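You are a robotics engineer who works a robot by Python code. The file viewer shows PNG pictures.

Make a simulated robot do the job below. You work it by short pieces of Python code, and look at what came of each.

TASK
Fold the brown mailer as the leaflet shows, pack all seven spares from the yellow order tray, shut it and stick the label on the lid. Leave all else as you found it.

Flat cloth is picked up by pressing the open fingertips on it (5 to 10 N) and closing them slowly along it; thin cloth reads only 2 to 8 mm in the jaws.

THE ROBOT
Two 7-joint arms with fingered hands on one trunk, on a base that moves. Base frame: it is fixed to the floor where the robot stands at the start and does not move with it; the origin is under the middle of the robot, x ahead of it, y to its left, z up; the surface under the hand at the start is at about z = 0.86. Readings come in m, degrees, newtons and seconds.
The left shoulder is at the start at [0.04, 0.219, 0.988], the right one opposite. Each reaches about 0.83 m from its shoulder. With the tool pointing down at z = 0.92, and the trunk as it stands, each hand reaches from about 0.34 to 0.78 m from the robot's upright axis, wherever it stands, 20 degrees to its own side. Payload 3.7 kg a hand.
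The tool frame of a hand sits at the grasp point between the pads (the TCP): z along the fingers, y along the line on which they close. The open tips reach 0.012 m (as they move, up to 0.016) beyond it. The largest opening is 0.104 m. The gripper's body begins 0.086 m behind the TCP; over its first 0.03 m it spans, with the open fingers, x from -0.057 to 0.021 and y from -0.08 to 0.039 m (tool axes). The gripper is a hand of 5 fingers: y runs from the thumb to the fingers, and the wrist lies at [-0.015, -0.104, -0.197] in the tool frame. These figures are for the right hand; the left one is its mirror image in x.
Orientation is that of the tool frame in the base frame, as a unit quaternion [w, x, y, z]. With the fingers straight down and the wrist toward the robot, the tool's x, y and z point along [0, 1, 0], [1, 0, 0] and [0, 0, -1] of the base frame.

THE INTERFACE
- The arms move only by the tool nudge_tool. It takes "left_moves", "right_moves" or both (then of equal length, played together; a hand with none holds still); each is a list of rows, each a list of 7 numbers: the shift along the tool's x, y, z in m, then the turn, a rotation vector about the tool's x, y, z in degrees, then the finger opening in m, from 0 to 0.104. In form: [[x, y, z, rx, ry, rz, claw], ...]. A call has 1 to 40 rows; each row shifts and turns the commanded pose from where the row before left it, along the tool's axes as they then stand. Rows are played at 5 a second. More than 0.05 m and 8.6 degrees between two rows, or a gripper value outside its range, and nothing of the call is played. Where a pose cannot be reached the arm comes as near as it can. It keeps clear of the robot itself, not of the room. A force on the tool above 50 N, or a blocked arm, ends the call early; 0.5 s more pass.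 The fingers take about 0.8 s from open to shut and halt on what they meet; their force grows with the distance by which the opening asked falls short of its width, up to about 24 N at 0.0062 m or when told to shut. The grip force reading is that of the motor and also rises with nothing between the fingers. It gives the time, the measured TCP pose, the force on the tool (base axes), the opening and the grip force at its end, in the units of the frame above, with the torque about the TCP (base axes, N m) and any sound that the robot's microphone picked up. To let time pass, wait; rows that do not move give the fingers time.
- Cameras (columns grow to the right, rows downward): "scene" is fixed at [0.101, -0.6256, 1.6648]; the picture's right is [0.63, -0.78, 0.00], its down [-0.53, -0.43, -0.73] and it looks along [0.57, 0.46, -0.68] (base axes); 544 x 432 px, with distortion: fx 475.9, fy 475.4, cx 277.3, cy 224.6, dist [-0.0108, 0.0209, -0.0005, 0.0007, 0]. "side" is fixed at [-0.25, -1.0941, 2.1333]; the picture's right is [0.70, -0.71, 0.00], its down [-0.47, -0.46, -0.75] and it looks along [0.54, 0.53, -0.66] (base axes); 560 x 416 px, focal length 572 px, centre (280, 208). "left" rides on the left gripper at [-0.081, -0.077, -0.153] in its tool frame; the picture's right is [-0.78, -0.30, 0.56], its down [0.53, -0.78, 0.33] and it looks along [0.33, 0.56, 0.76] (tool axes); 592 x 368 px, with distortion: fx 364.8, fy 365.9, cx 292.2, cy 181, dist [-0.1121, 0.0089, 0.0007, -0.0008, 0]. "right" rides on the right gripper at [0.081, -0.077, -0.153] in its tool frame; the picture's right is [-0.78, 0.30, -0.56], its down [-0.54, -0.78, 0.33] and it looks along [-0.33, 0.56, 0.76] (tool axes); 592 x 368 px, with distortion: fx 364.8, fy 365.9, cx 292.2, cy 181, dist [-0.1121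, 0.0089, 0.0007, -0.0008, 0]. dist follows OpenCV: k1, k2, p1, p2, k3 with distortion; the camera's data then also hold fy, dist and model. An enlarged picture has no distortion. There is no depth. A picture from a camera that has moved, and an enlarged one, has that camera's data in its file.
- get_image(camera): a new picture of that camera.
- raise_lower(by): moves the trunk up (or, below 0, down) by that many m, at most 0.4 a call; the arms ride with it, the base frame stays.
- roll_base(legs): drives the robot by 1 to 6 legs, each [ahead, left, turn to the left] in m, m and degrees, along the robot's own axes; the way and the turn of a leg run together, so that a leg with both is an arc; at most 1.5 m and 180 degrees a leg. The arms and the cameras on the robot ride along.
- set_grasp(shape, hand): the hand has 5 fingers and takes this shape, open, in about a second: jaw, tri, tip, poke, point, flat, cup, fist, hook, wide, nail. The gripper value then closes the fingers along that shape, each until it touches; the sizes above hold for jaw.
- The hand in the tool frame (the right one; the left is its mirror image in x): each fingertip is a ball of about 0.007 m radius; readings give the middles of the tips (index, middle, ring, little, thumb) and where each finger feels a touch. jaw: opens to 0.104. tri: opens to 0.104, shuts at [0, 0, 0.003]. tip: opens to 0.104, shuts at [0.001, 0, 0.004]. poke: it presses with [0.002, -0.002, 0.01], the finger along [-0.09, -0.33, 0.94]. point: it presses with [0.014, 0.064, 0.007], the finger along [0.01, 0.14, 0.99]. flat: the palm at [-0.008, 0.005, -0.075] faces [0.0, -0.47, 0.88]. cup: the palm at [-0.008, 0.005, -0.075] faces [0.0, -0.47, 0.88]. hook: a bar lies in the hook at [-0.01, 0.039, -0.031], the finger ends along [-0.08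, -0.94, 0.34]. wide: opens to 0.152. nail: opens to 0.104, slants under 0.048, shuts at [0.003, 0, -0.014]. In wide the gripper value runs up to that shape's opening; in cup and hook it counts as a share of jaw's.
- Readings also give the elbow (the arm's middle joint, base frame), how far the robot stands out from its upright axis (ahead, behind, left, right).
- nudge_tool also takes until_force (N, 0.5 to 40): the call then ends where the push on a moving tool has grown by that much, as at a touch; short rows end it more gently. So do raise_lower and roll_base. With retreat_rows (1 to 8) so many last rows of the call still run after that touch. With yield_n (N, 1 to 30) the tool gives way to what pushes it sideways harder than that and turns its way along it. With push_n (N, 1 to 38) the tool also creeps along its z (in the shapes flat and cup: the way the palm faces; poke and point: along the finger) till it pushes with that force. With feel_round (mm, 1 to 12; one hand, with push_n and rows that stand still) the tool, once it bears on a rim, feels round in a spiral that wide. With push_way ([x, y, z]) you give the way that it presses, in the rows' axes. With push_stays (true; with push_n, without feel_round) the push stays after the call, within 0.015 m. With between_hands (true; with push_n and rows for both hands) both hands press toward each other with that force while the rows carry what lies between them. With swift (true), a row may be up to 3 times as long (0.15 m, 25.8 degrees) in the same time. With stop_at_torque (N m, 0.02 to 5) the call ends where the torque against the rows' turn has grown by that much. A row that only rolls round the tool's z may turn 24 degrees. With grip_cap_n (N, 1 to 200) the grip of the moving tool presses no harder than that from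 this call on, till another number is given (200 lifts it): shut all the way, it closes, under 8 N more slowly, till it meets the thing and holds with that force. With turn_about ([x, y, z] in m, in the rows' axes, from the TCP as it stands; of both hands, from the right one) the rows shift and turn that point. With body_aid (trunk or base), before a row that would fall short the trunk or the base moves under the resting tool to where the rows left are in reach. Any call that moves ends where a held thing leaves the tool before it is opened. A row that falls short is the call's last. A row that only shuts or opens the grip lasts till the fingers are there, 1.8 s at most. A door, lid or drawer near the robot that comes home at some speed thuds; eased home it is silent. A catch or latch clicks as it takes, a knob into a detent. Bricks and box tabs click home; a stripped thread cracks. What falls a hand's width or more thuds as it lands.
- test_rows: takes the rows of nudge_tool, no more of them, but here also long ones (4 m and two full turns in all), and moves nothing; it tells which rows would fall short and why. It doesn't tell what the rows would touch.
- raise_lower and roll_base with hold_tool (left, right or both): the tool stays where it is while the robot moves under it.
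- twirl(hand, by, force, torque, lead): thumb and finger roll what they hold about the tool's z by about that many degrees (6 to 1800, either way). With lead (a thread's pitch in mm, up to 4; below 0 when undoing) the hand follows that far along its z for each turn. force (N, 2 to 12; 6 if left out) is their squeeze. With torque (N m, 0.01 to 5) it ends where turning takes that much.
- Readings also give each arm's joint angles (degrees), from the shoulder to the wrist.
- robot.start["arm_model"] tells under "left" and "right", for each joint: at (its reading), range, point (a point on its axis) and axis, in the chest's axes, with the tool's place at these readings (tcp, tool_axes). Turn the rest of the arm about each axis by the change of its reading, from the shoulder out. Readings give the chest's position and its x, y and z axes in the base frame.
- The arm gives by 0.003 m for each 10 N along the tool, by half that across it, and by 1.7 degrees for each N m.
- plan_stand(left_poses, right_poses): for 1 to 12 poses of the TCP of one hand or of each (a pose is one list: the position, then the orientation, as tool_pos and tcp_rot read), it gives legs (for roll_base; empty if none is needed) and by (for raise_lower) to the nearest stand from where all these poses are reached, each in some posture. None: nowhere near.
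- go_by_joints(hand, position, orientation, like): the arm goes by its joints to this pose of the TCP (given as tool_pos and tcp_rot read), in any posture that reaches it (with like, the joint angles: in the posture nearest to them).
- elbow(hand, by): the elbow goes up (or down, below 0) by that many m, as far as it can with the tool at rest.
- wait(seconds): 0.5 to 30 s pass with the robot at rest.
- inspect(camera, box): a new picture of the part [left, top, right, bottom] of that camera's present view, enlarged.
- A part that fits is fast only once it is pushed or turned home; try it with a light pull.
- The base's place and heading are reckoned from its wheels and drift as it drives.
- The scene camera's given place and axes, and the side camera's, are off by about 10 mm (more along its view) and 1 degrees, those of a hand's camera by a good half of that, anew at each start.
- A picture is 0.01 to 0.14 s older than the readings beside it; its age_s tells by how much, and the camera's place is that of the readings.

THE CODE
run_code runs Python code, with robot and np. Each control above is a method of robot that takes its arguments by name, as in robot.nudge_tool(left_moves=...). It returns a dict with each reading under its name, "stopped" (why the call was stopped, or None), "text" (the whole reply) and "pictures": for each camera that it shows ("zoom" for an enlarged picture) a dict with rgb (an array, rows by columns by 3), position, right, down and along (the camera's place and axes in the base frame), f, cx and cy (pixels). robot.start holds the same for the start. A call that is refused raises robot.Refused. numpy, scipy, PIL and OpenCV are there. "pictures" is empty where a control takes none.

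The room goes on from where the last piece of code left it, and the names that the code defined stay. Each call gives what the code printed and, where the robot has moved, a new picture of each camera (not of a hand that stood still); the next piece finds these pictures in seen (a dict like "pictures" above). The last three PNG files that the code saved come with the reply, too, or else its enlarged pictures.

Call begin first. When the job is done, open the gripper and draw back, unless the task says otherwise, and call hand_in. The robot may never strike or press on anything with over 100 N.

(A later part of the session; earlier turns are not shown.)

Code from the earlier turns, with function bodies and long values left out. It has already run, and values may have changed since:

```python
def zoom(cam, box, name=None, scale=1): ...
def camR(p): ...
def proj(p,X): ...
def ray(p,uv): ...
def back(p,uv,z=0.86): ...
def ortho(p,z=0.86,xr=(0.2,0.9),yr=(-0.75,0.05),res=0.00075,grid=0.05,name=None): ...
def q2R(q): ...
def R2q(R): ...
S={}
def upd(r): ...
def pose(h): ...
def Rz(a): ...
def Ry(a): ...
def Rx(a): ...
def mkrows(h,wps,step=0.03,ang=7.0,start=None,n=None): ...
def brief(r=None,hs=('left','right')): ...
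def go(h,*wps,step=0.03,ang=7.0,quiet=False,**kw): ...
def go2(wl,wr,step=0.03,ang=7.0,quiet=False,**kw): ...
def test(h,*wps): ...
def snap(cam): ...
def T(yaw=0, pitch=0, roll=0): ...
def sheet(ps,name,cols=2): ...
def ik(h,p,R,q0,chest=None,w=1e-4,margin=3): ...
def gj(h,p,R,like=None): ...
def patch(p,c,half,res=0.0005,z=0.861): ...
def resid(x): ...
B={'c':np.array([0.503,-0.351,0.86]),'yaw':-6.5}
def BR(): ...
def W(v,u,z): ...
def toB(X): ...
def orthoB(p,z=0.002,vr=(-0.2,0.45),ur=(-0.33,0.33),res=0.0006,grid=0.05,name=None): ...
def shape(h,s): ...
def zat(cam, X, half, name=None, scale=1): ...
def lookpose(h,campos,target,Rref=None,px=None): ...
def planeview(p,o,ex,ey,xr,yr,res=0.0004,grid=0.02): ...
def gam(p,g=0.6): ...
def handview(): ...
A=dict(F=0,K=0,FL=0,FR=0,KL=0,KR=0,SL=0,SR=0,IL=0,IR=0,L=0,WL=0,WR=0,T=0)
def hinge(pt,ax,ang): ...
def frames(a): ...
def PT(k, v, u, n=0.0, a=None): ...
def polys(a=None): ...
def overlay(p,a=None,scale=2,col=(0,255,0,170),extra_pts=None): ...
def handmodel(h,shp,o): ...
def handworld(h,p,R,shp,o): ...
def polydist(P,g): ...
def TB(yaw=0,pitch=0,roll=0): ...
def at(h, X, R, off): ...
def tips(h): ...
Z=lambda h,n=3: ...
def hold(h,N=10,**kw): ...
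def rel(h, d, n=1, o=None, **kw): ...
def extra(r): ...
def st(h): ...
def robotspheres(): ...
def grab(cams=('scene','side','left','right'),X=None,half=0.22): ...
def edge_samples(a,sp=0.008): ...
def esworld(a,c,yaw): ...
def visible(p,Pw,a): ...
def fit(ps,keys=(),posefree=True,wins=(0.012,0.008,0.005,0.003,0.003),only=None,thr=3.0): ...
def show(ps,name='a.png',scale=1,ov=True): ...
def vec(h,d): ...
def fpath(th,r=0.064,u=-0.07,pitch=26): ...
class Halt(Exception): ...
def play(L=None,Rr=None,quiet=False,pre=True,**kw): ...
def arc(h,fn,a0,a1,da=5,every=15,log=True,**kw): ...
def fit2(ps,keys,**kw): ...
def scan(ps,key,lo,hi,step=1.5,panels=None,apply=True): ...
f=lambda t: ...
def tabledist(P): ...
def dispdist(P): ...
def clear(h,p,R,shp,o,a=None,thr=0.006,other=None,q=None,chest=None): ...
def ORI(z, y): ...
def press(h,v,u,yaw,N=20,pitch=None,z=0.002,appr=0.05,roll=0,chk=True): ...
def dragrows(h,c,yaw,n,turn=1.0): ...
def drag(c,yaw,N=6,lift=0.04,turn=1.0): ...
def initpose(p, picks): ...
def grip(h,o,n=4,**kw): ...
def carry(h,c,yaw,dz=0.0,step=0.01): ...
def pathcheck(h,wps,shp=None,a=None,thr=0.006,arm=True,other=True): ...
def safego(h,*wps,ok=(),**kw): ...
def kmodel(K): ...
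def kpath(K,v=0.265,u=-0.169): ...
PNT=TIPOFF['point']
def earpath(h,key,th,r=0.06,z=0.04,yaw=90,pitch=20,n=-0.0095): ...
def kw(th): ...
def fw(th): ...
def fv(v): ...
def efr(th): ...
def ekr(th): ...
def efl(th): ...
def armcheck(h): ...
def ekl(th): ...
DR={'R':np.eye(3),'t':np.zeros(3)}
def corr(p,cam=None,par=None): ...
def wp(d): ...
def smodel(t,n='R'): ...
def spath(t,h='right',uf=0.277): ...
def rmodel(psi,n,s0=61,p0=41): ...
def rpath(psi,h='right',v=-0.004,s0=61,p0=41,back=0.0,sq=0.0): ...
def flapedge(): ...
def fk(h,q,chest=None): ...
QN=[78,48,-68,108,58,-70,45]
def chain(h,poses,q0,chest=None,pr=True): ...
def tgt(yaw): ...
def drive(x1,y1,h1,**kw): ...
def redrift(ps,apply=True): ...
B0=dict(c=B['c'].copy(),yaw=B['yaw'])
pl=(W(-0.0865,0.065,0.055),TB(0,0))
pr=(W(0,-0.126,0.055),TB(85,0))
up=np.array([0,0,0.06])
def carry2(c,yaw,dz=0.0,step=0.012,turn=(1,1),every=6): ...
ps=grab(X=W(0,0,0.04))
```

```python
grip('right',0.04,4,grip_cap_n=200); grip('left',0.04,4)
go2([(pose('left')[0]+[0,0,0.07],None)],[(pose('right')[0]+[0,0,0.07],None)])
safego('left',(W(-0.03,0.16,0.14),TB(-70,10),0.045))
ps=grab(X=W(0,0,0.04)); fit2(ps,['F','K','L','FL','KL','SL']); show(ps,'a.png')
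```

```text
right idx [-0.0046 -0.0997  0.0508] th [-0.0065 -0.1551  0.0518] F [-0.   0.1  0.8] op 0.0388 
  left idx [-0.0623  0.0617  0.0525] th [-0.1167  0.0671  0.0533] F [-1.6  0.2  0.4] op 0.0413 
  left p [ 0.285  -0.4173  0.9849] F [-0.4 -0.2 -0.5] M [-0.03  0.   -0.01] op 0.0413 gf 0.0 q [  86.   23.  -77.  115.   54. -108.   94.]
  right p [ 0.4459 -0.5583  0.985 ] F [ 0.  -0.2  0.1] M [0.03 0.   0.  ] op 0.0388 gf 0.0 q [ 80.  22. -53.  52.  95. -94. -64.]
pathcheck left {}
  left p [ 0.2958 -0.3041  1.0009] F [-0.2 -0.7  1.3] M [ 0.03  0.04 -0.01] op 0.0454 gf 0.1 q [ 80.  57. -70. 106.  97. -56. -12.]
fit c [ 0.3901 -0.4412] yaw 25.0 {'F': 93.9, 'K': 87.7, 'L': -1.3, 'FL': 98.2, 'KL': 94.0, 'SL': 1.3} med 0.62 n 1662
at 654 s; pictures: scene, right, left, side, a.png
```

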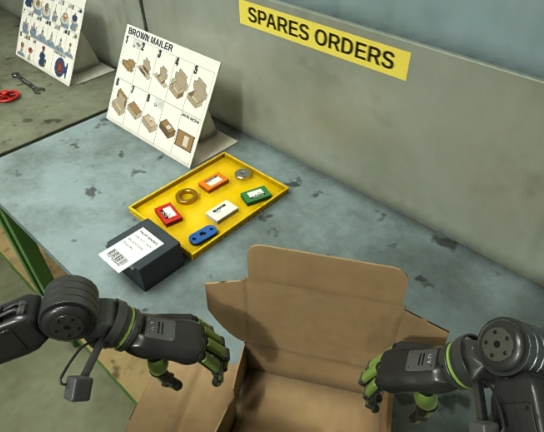

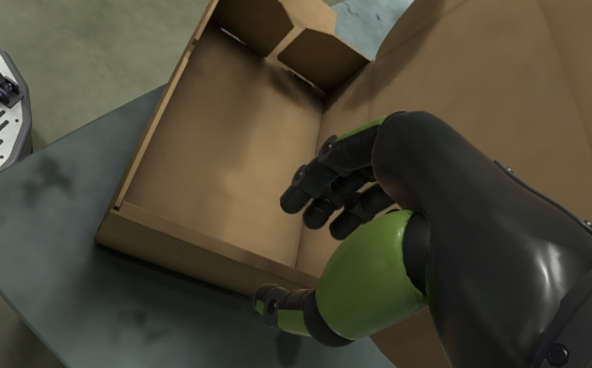

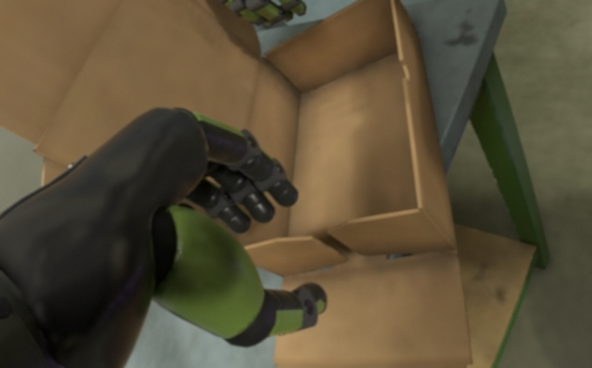

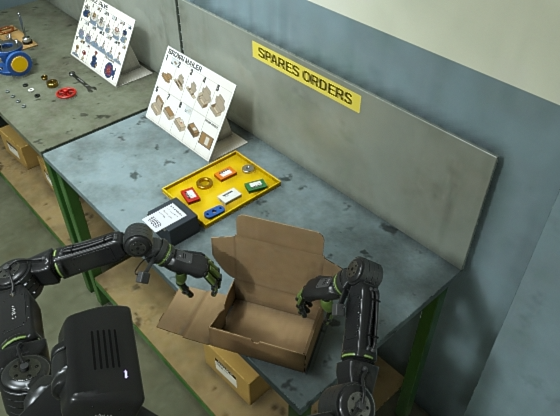

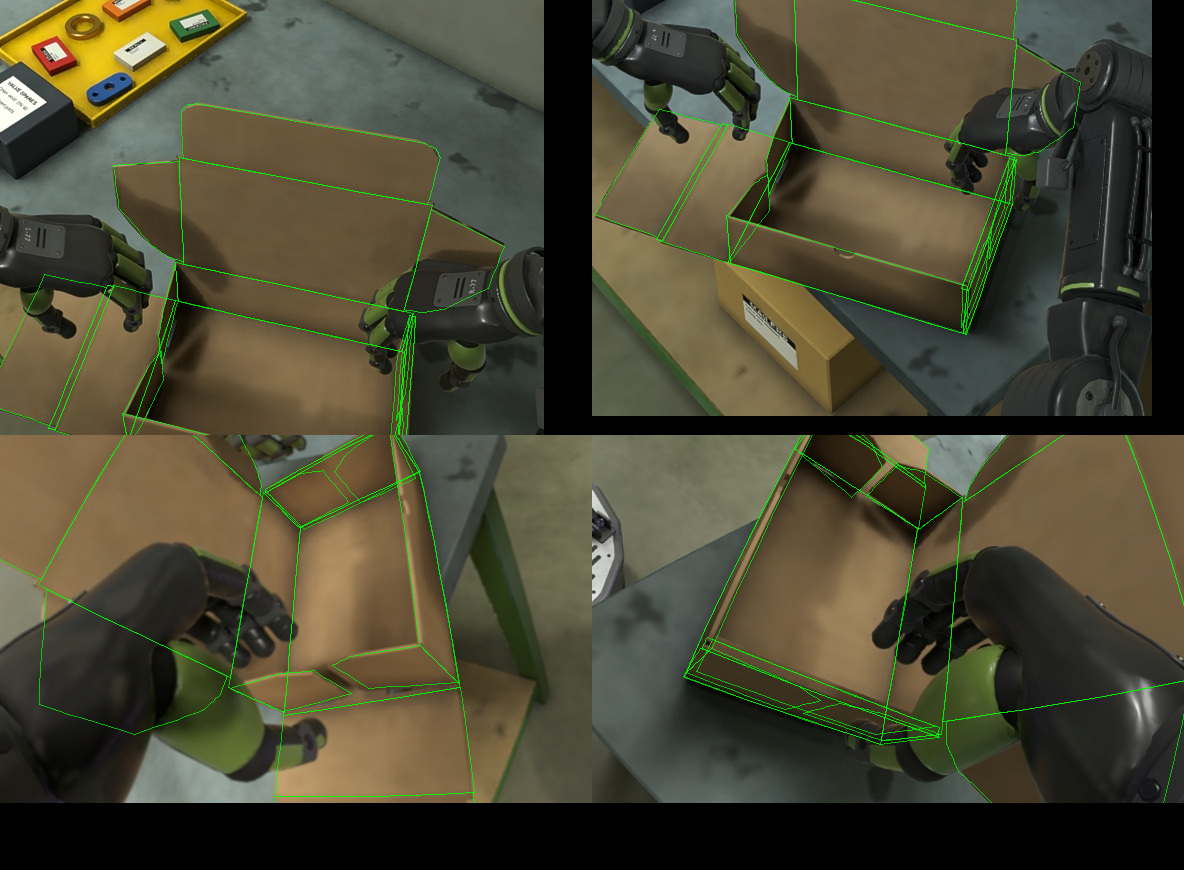

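```python
A.update(F=92,SL=0)
shape('right','point')
p=at('right',W(0,-0.005,0.019),TB(68,0),PNT)
safego('right',(p[0]+[0,0,0.10],p[1]),(p[0]+[0,0,0.05],p[1]))
press('right',0,-0.005,68,N=20,pitch=0)
shape('left','nail'); grip('left',0.045,4)
w0=spath(0,'left'); print(toB(w0[0]))
w_out=(w0[0]+BR()@np.array([0,0.045,-0.004]),w0[1])
w_up=(w_out[0]+[0,0,0.08],w0[1])
print(pathcheck('left',[w_up,w_out,(w0[0]+[0,0,-0.004],w0[1])]))
chain('left',[w_up,w_out,w0],S['left_joint angles']);
```

```text
right point 0.0 [[0.014, 0.0635, -0.0008], [-0.0095, -0.0078, -0.0519], [-0.0256, -0.0114, -0.057], [-0.0387, -0.0101, -0.0607], [0.0189, 0.0322, -0.0272]]
pathcheck right {}
  right p [ 0.4057 -0.5051  0.9283] F [-0.1  0.7  0.1] M [-0.03 -0.03 -0.01] op 0.0958 gf 0.1 q [ 69.  24. -53.  72.  86. -80. -40.]
  right idx [ 0.0028 -0.0019  0.0058] th [-0.0136 -0.0335  0.0318] F [-2.7 -6.6 19.2] op 0.0 [[0.0157, 0.0672, 0.0042], None, None, None, None]
left nail 0.0938 [[-0.0011, 0.0534, 0.0044], [0.0097, -0.0025, -0.0453], [0.0244, -0.0065, -0.0526], [0.036, -0.0089, -0.0571], [-0.0004, -0.0588, 0.0014]]
  left idx [-0.0203  0.1402  0.1594] th [-0.0404  0.1955  0.1503] F [ 0.2 -0.2  0.4] op 0.0449 
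[-0.0011  0.2438 -0.0077]
pathcheck left {'index-IL': 3.6, 'thumb-IL': 1.5}
{'index-IL': 3.6, 'thumb-IL': 1.5}
    l [ 52.  65. -52.  83. 134. -64. -74.] 0 elbow [-0.1  -0.04  1.06]
    l [ 45.  61. -53.  77. 135. -62. -85.] 0 elbow [-0.1  -0.05  1.03]
    l [ 47.  58. -55.  81. 131. -57. -79.] 0 elbow [-0.08 -0.05  1.02]
at 666 s; pictures: scene, right, side
```

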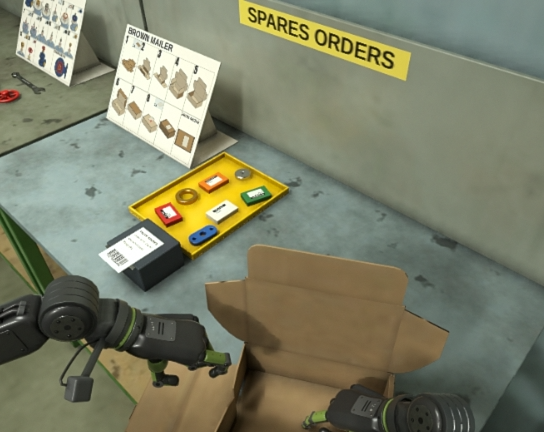

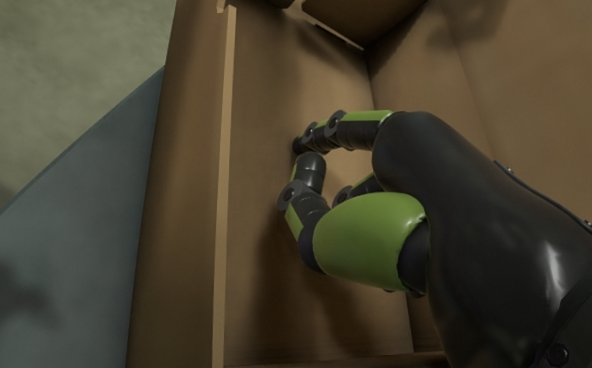

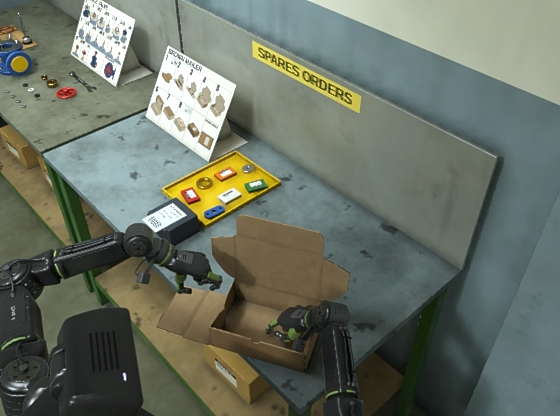

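```python
safego('left',(W(0,0.26,0.14),w0[1]),w_up,w_out)
safego('left',(w0[0]+[0,0,-0.003],w0[1]),ok=('thumb-IL','index-IL'),until_force=2,step=0.01)
st('left')
ps=grab(X=W(0,0.2,0.0),half=0.16); show(ps,'a.png')
```

```text
pathcheck left {'index-IL': 3.6}
  left p [ 0.2648 -0.181   0.8457] F [-0.1 -0.2  0.4] M [ 0.01 -0.01 -0.02] op 0.0453 gf 0.2 q [ 47.  62. -58.  76. 139. -60. -88.]
pathcheck left {'f0-IL': 5.5, 'index-IL': 2.2, 'thumb-IL': 1.4}
  left p [ 0.2872 -0.2189  0.85  ] F [-0.6 -0.3  0.2] M [-0.01 -0.01 -0.01] op 0.0453 gf 0.1 q [ 49.  58. -59.  79. 134. -56. -82.]
  left idx [0.002  0.225  0.0148] th [-0.0032  0.2785 -0.0105] F [-0.7 -0.   0.2] op 0.0453
at 671 s; pictures: scene, left, side, a.png
```

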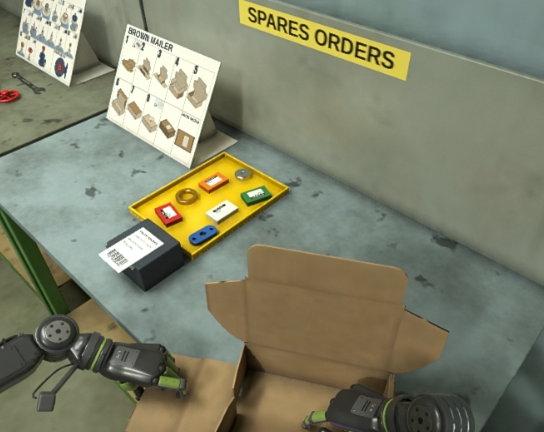

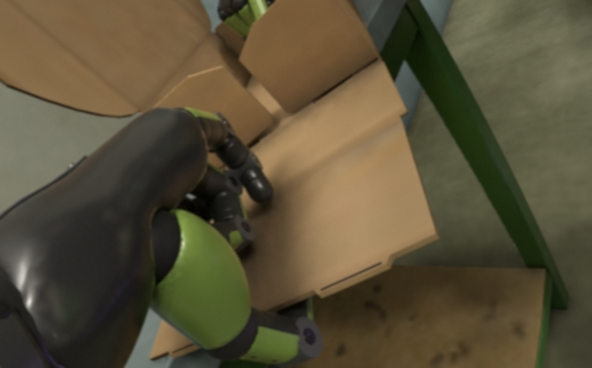

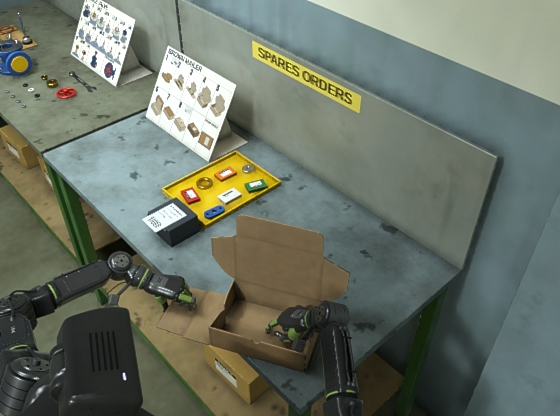

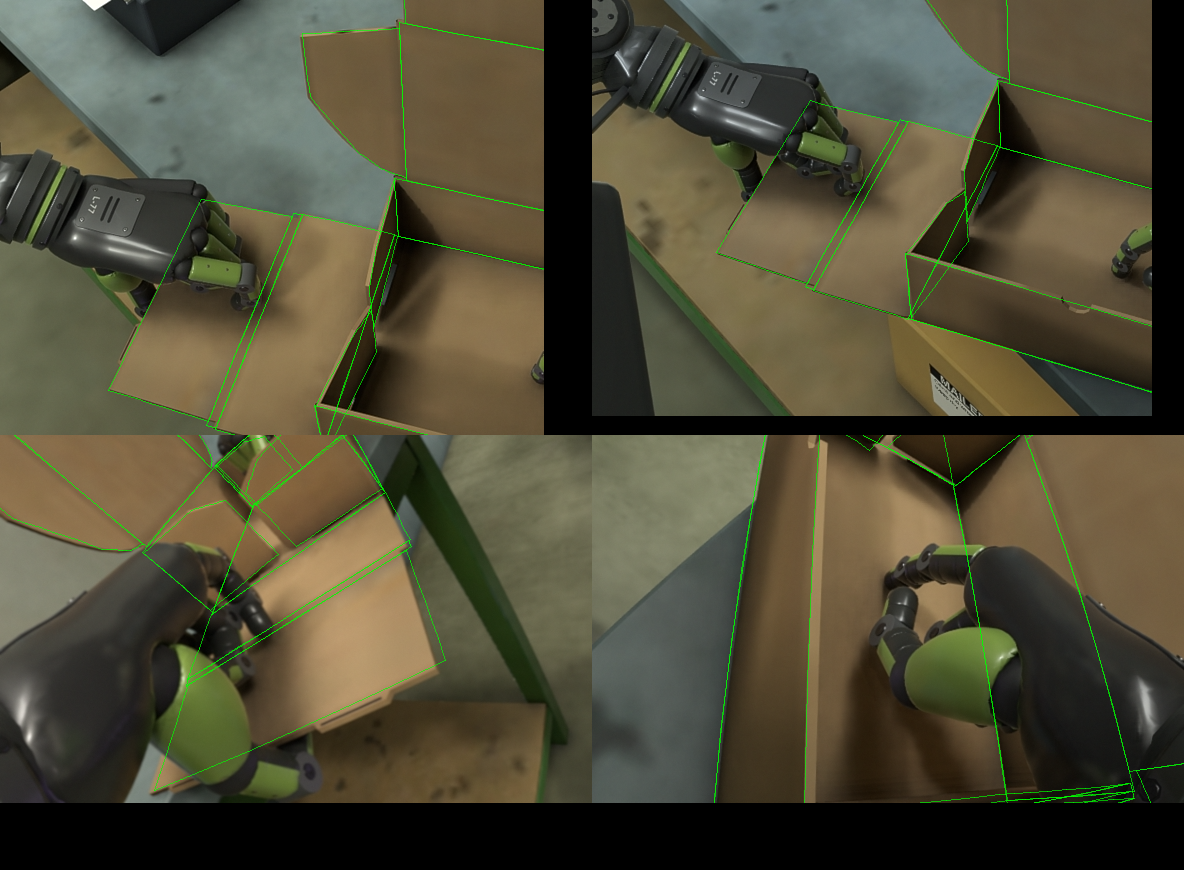

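```python
fs=lambda t:spath(t,'left')
arc('left',fs,-1,75,da=5,every=25)
armcheck('left'); st('right')
A.update(smodel(75,'L'))
ps=grab(X=W(0,0.12,0.06),half=0.16); fit2(ps,['SL','IL']); show(ps,'a.png')
```

```text
24  left idx [0.0026 0.2073 0.0913] th [-0.0022  0.2612  0.0663] F [-0.2  0.6 -0.8] op 0.0444 [None, None, None, None, [-0.0008, -0.0242, -0.0179]]
  49  left idx [0.003  0.1601 0.1472] th [-0.0016  0.2139  0.1222] F [ 0.3  0.6 -0.2] op 0.0444 [None, None, None, None, [-0.0027, -0.0241, -0.015]]
  74  left idx [-0.0009  0.1012  0.1702] th [-0.0054  0.155   0.1452] F [-0.6 -1.2  0. ] op 0.0442 [None, None, None, None, [0.0017, -0.0245, -0.0068]]
  75  left idx [-0.0003  0.1009  0.1714] th [-0.005   0.1547  0.1465] F [-0.5  0.1  0.5] op 0.045 [None, None, None, None, [0.0015, -0.0245, -0.0068]]
  right idx [ 0.0034 -0.0008  0.0075] th [-0.0129 -0.0308  0.0326] F [-3.1 -4.  20.2] op 0.0 [[0.0158, 0.0672, 0.0043], None, None, None, None]
fit c [ 0.3912 -0.4404] yaw 24.9 {'SL': 79.5, 'IL': 13.6} med 0.63 n 1043
at 676 s; pictures: scene, left, side, a.png
```

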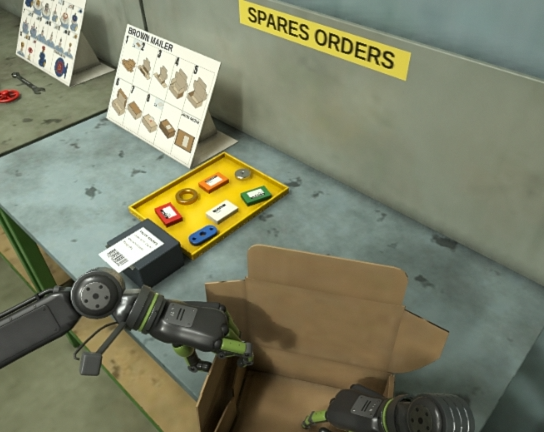

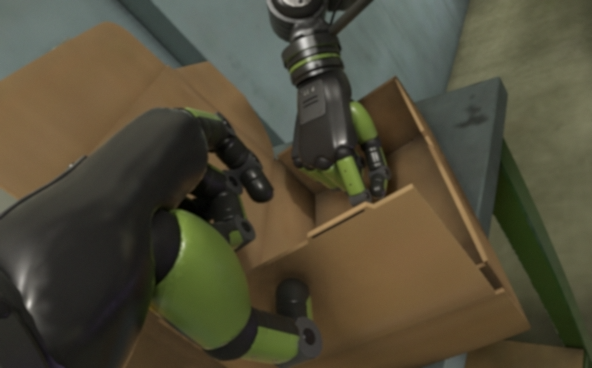

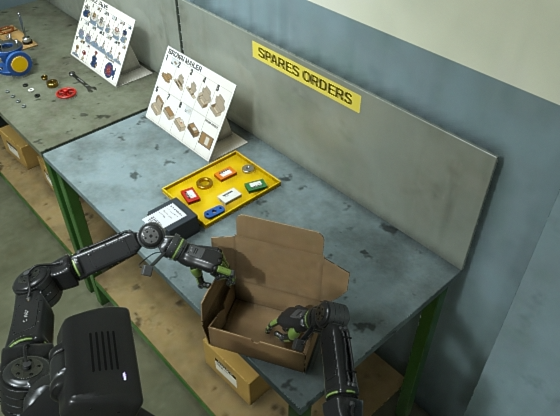

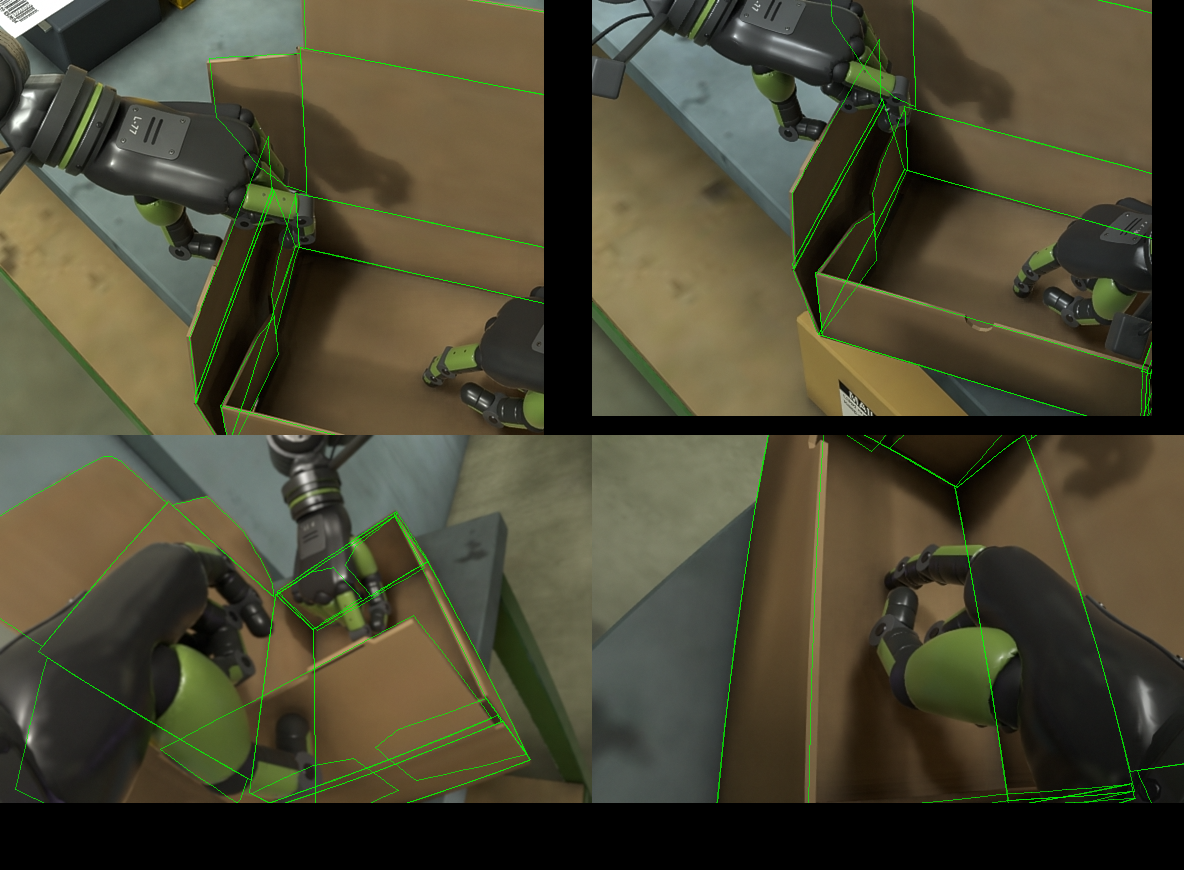

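```python
ot=('right',*pose('right'),'point',0)
for t in (90,110,125,140,148):
    print(t,clear('left',*fs(t),'nail',0.045,smodel(t,'L'),other=ot))
for t in (41,72,100,120,150,165):
    w=rpath(t,'left'); print('r',t,clear('left',w[0],w[1],'jaw',w[2],rmodel(t,'L'),other=ot))
arc('left',fs,75,125,da=5,every=25,until_force=10)
A.update(smodel(125,'L'))
ps=grab(X=W(0,0.10,0.06),half=0.14); fit2(ps,['SL','IL']); show(ps,'a.png')
```

```text
90 {'thumb-IL': 2.9, 'hands index/palm': 110.0}
110 {'thumb-IL': 2.7, 'hands index/palm': 86.0}
125 {'thumb-IL': 2.5, 'hands index/palm': 64.0}
140 {'thumb-IL': 2.3, 'hands index/palm': 42.0}
148 {'thumb-IL': 2.2, 'hands index/palm': 31.0}
r 41 {'f0-IL': 2.0, 'f1-IL': 4.7, 'index-IL': 2.0, 'hands index/index': 190.0}
r 72 {'f0-IL': 2.0, 'f1-IL': 4.8, 'index-IL': 2.0, 'hands index/index': 100.0}
r 100 {'thumb-SL': 2.9, 'f0-IL': 2.0, 'f1-IL': 4.4, 'index-IL': 2.0, 'hands index/index': 82.0}
r 120 {'thumb-SL': 2.9, 'f0-IL': 2.0, 'f1-IL': 4.1, 'index-IL': 2.0, 'hands f0/index': 77.0}
r 150 {'thumb-SL': 2.8, 'f0-IL': 2.0, 'f1-IL': 3.3, 'index-IL': 2.0, 'hands f0/index': 81.0}
r 165 {'thumb-SL': 2.8, 'f0-IL': 2.0, 'f1-IL': 2.8, 'index-IL': 2.0, 'hands f0/index': 87.0}
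 100  left idx [-0.0012  0.0503  0.1664] th [-0.0059  0.1039  0.1411] F [0.2 1.6 0.5] op 0.0444 [None, None, None, None, [0.0023, -0.0253, -0.007]]
 125  left idx [0.0003 0.025  0.1456] th [-0.0049  0.0812  0.1268] F [0.  0.1 1.7] op 0.0444 [None, None, None, None, [0.0023, -0.0234, -0.0077]]
fit c [ 0.3902 -0.44  ] yaw 24.9 {'SL': 90.4, 'IL': 58.3} med 0.57 n 689
at 681 s; pictures: scene, left, side, a.png
```

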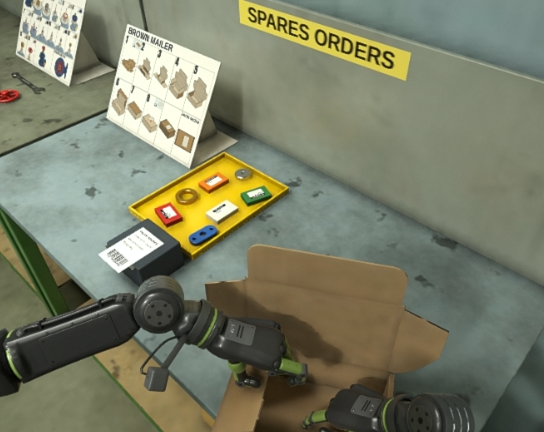

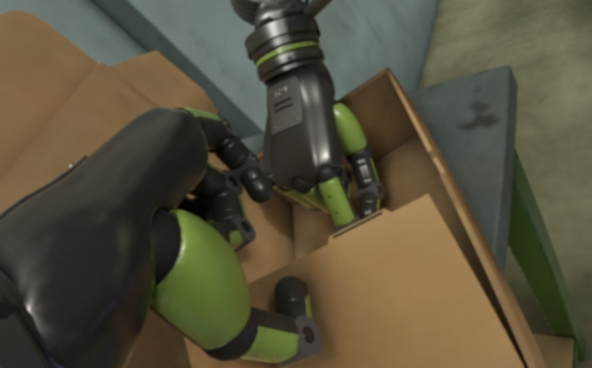

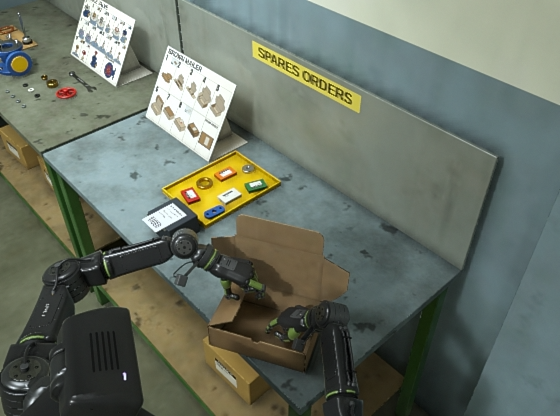

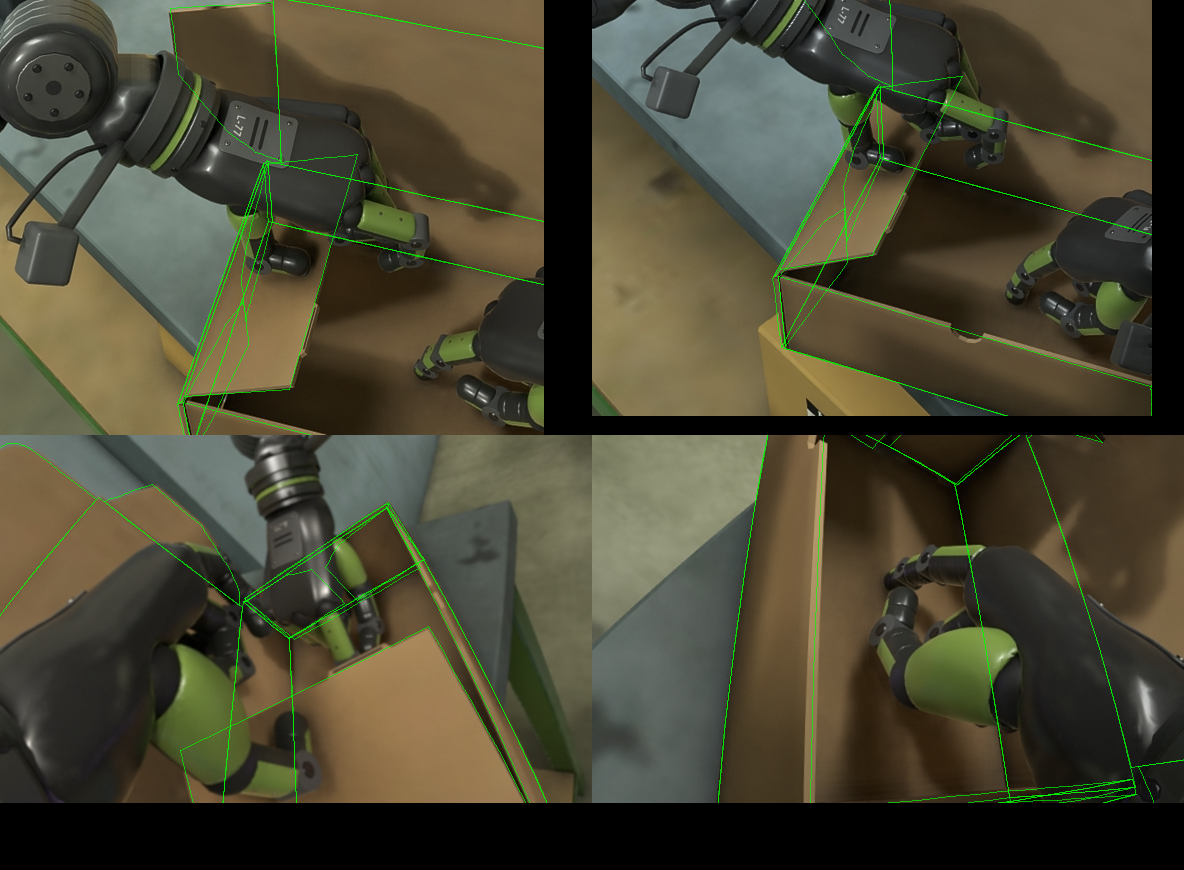

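```python
arc('left',fs,125,148,da=5,every=25,until_force=10)
arc('left',fs,148,58,da=7,every=49)
st('left')
rel('left',[0,0.02,0.005],2); rel('left',[0,0.02,0.04],2)
A.update(SL=61,IL=41)
ps=grab(X=W(0,0.12,0.06),half=0.16); fit2(ps,['SL','IL']); show(ps,'a.png')
```

```text
148  left idx [0.0008 0.0089 0.1161] th [-0.0056  0.0663  0.1039] F [-0.3  0.   1.7] op 0.044 [None, None, None, None, [0.0011, -0.0273, -0.0062]]
  99  left idx [0.0005 0.0524 0.1691] th [-0.0049  0.1057  0.1449] F [-1.   0.4 -1.1] op 0.0436 
  58  left idx [0.0003 0.1411 0.1592] th [-0.0049  0.1953  0.1342] F [ 0.5 -0.4  0.5] op 0.0439 
  left idx [0.0003 0.1411 0.1592] th [-0.0049  0.1953  0.1342] F [ 0.5 -0.4  0.5] op 0.0439 
  left p [ 0.312  -0.2757  1.    ] F [0.5 0.  0.2] M [0.01 0.   0.01] op 0.0439 gf 0.0 q [ 68.  57. -61.  90. 126. -57. -54.]
  left p [ 0.3031 -0.2566  1.0403] F [-0.1 -1.  -0.5] M [-0.03 -0.01 -0.03] op 0.0439 gf 0.2 q [ 73.  59. -60.  89. 128. -62. -52.]
fit c [ 0.39   -0.4393] yaw 24.8 {'SL': 64.1, 'IL': 42.6} med 0.75 n 1276
at 689 s; pictures: scene, left, side, a.png
```

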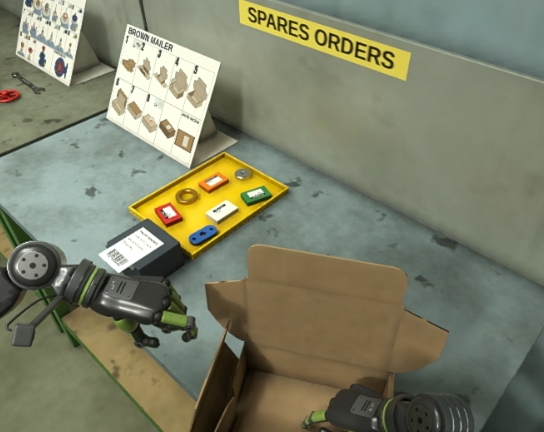

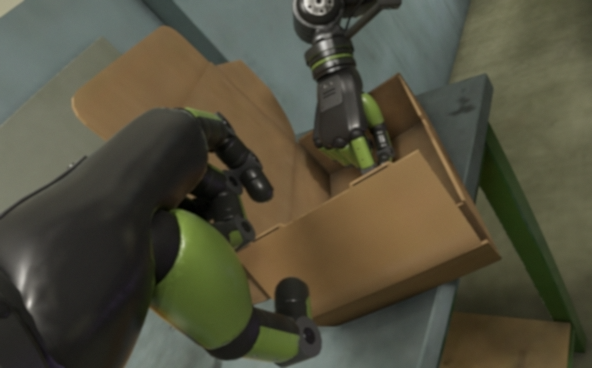

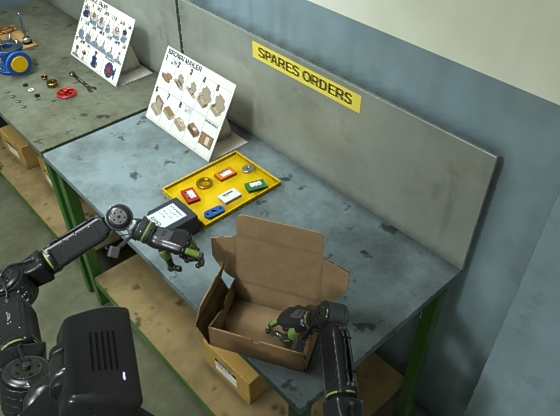

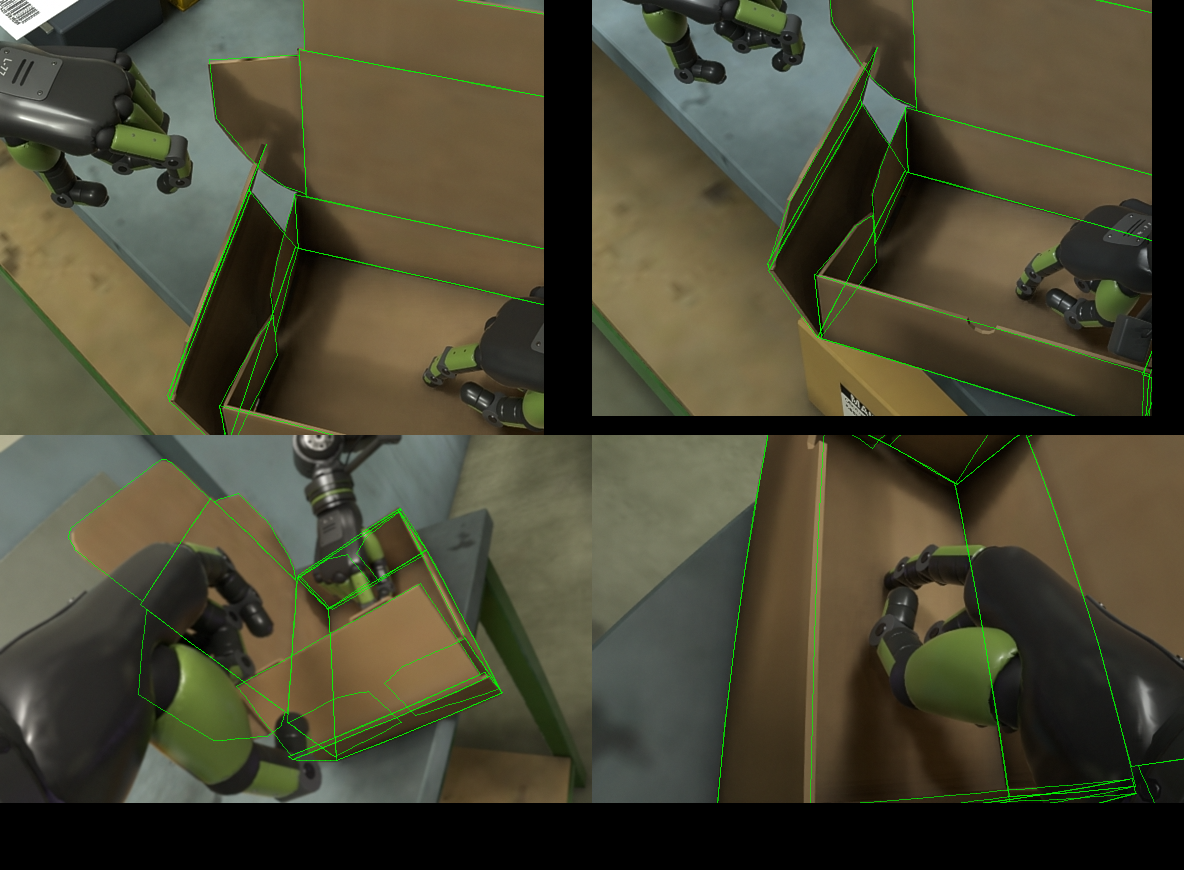

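```python
rel('left',[0,0.02,0.0],1)
shape('left','jaw')
fr=lambda t,**k:rpath(t,'left',s0=64,p0=42,**k)
wa=fr(42,back=0.014); print(toB(wa[0]),wa[2])
chain('left',[wa]+[fr(t) for t in (50,60,72,85,100,120,140,165)],S['left_joint angles'])
pathcheck('left',[(wa[0]+BR()@[0,0.02,0.02],wa[1],wa[2]),wa])
test('left',(wa[0]+BR()@[0,0.02,0.02],wa[1],wa[2]),wa,*[fr(t) for t in (50,60,72,85,100,120,140,165)])
```

```text
left p [ 0.2952 -0.2371  1.0397] F [-0.6 -0.2 -0.3] M [0. 0. 0.] op 0.0439 gf 0.1 q [ 72.  61. -59.  88. 129. -64. -55.]
left jaw 0.0968 [[-0.0059, 0.0572, 0.0029], [0.0105, 0.0539, 0.0046], [0.0287, 0.0507, 0.0022], [0.0445, 0.047, -0.0139], [-0.0017, -0.0581, 0.002]]
[-0.004   0.203   0.1049] 0.074
    l [ 44.  53. -43.  78. 151. -65. -88.] 0 elbow [-0.07 -0.07  1.01]
    l [ 47.  50. -46.  80. 147. -60. -84.] 0 elbow [-0.05 -0.07  1.01]
    l [ 50.  49. -50.  82. 142. -56. -80.] 0 elbow [-0.04 -0.08  1.01]
    l [ 53.  46. -54.  82. 136. -53. -76.] 0 elbow [-0.02 -0.08  1.01]
    l [ 59.  46. -60.  84. 129. -52. -67.] 0 elbow [-0.01 -0.08  1.03]
    l [ 64.  45. -65.  84. 122. -52. -60.] 0 elbow [ 0.   -0.08  1.05]
    l [ 70.  43. -71.  84. 113. -55. -51.] 0 elbow [ 0.02 -0.09  1.07]
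    l [ 74.  41. -75.  84. 107. -59. -45.] 0 elbow [ 0.03 -0.1   1.08]
    l [ 77.  39. -79.  83. 103. -62. -41.] 0 elbow [ 0.04 -0.1   1.09]
pathcheck left {}
every row is in reach
left fingertips at the last pose, as now bent (base frame): [[0.354, -0.389, 0.892], [0.369, -0.381, 0.891], [0.383, -0.369, 0.893], [0.397, -0.362, 0.911], [0.31, -0.281, 0.894]]
at 690 s; pictures: scene, right, left, side
```

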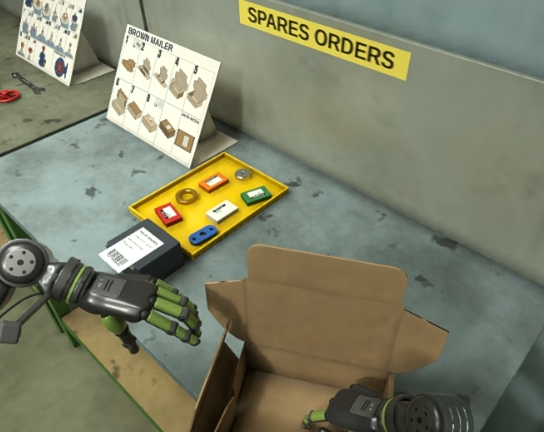

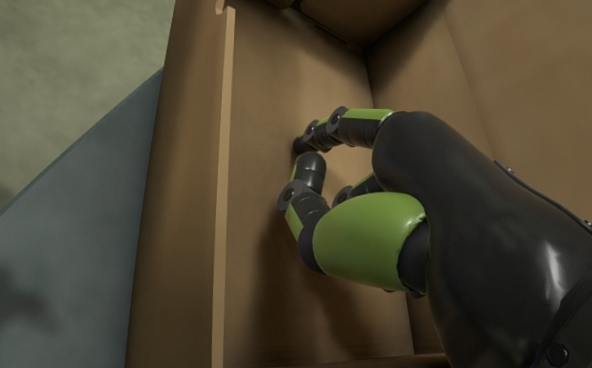

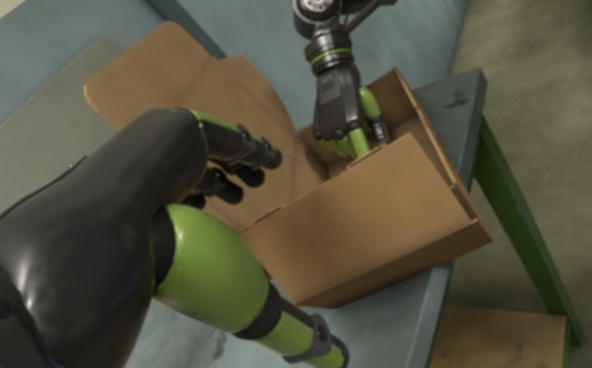

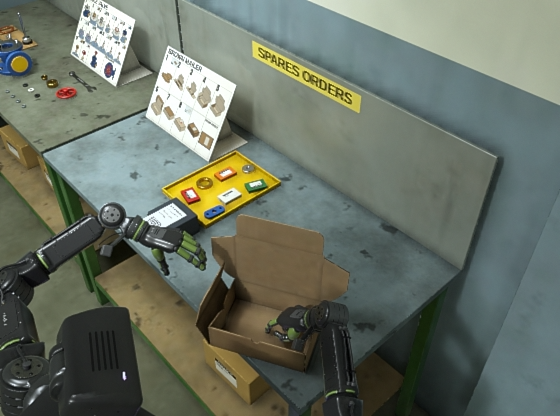

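```python
go('left',(wa[0]+BR()@[0,0.02,0.02],wa[1],wa[2]),wa,fr(42))
arc('left',fr,42,115,da=5,every=25,until_force=12)
armcheck('left'); st('right')
A.update(rmodel(115,'L'))
ps=grab(X=W(0,0.10,0.05),half=0.13); fit2(ps,['SL','IL']); show(ps,'a.png')
```

```text
left p [ 0.3093 -0.2716  0.9626] F [-0.3  0.4 -1. ] M [-0.01  0.    0.01] op 0.0746 gf 0.1 q [ 41.  48. -35.  78. 144. -66. -84.]
  67  left idx [-0.0129  0.0893  0.1181] th [-0.0064  0.1596  0.0538] F [0.9 1.  1.6] op 0.0806 [None, [0.0084, 0.0476, 0.0129], None, None, None]
  92  left idx [-0.0107  0.0726  0.0897] th [-0.0053  0.1478  0.0493] F [ 0.  -0.2  1.5] op 0.0691 [None, [0.0102, 0.0423, 0.0123], None, None, None]
 115  left idx [-0.0118  0.0746  0.0662] th [-0.0053  0.1434  0.0441] F [0.  0.3 2.1] op 0.0581 [[-0.0057, 0.0323, 0.008], [0.0126, 0.035, 0.0103], None, None, None]
  right idx [ 0.0034 -0.0017  0.008 ] th [-0.0133 -0.0322  0.0331] F [-1.  -2.5 19.3] op 0.0958 [[0.0173, 0.0672, 0.0049], None, None, None, None]
fit c [ 0.3905 -0.4387] yaw 24.7 {'SL': 91.7, 'IL': 112.3} med 0.73 n 796
at 700 s; pictures: scene, left, side, a.png
```

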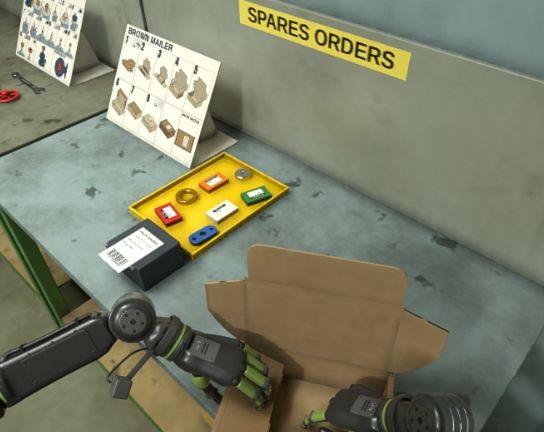

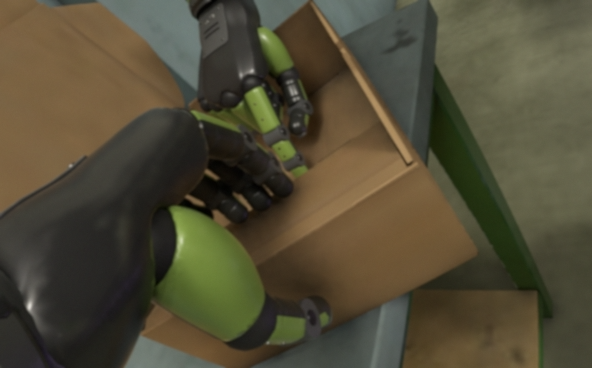

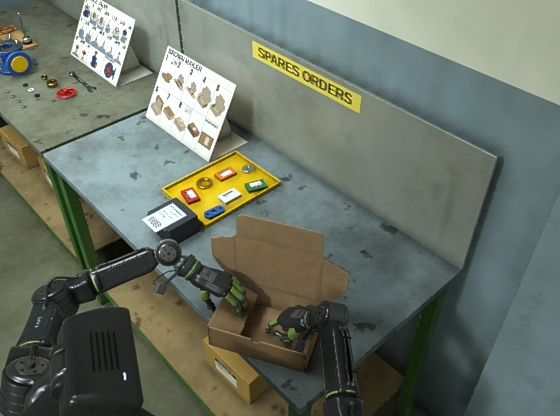

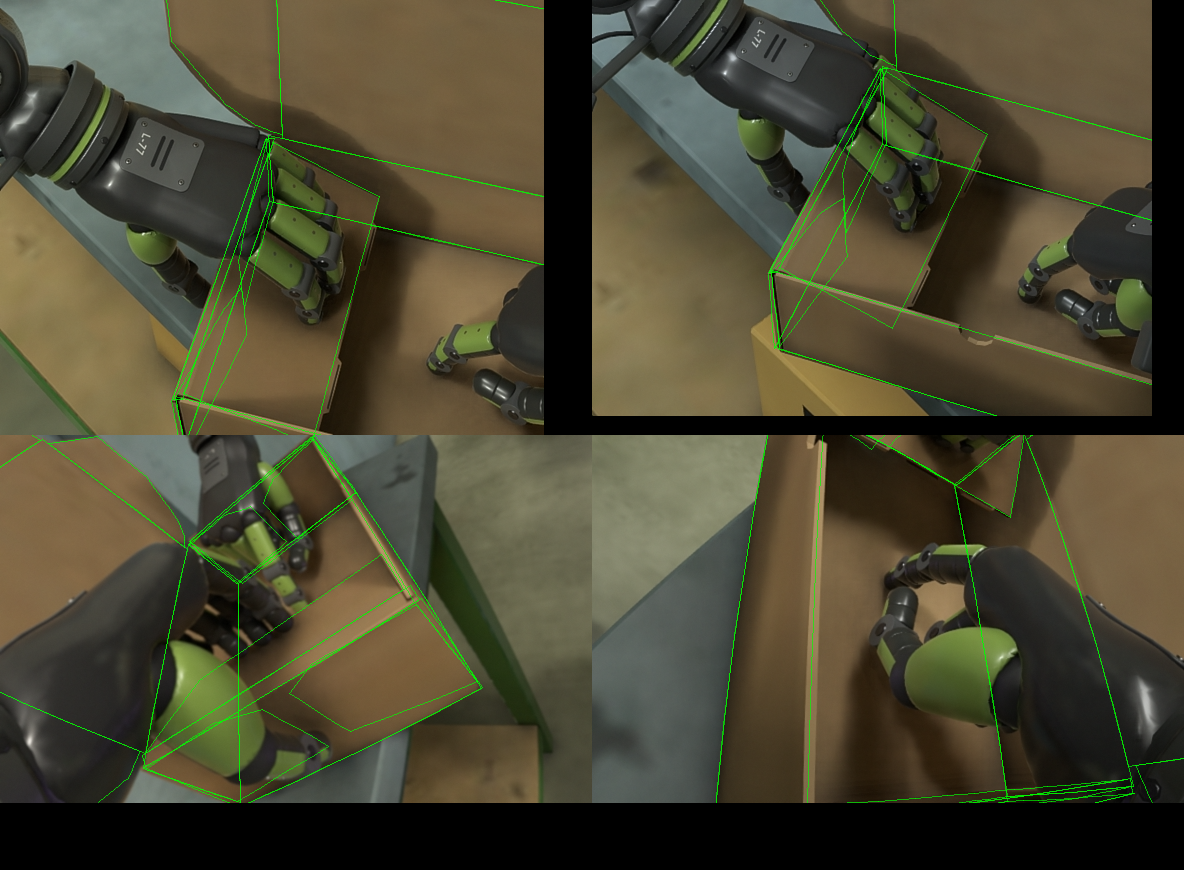

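```python
arc('left',fr,115,160,da=5,every=15,until_force=12)
armcheck('left'); st('right')
A.update(rmodel(158,'L'))
ps=grab(X=W(0,0.10,0.04),half=0.11); fit2(ps,['SL','IL']); show(ps,'a.png')
```

```text
130  left idx [-0.0097  0.0784  0.0542] th [-0.0039  0.1391  0.0439] F [-0.2  0.8  1.6] op 0.0464 [[-0.0054, 0.0265, 0.0076], None, [0.0268, 0.0227, 0.0039], None, [0.0002, -0.0233, 0.0049]]
 145  left idx [-0.0096  0.0862  0.0434] th [-0.0038  0.1375  0.041 ] F [-1.9  0.6  2.7] op 0.0392 [[-0.0059, 0.0229, 0.0067], None, [0.0276, 0.0211, 0.0038], None, [-0.0001, -0.0182, 0.0031]]
 160  left idx [-0.0099  0.099   0.0377] th [-0.0038  0.1357  0.0393] F [-0.7  2.3  3.4] op 0.027 [[-0.006, 0.0155, 0.0046], None, None, None, [0.0004, -0.0111, 0.0019]]
  right idx [ 0.0028 -0.0032  0.0084] th [-0.013  -0.0332  0.0342] F [-0.6 -2.3 20.3] op 0.0958 [[0.0159, 0.0655, 0.0042], None, None, None, None]
fit c [ 0.3902 -0.4393] yaw 24.9 {'SL': 91.5, 'IL': 153.5} med 0.56 n 568
at 704 s; pictures: scene, right, left, side, a.png
```

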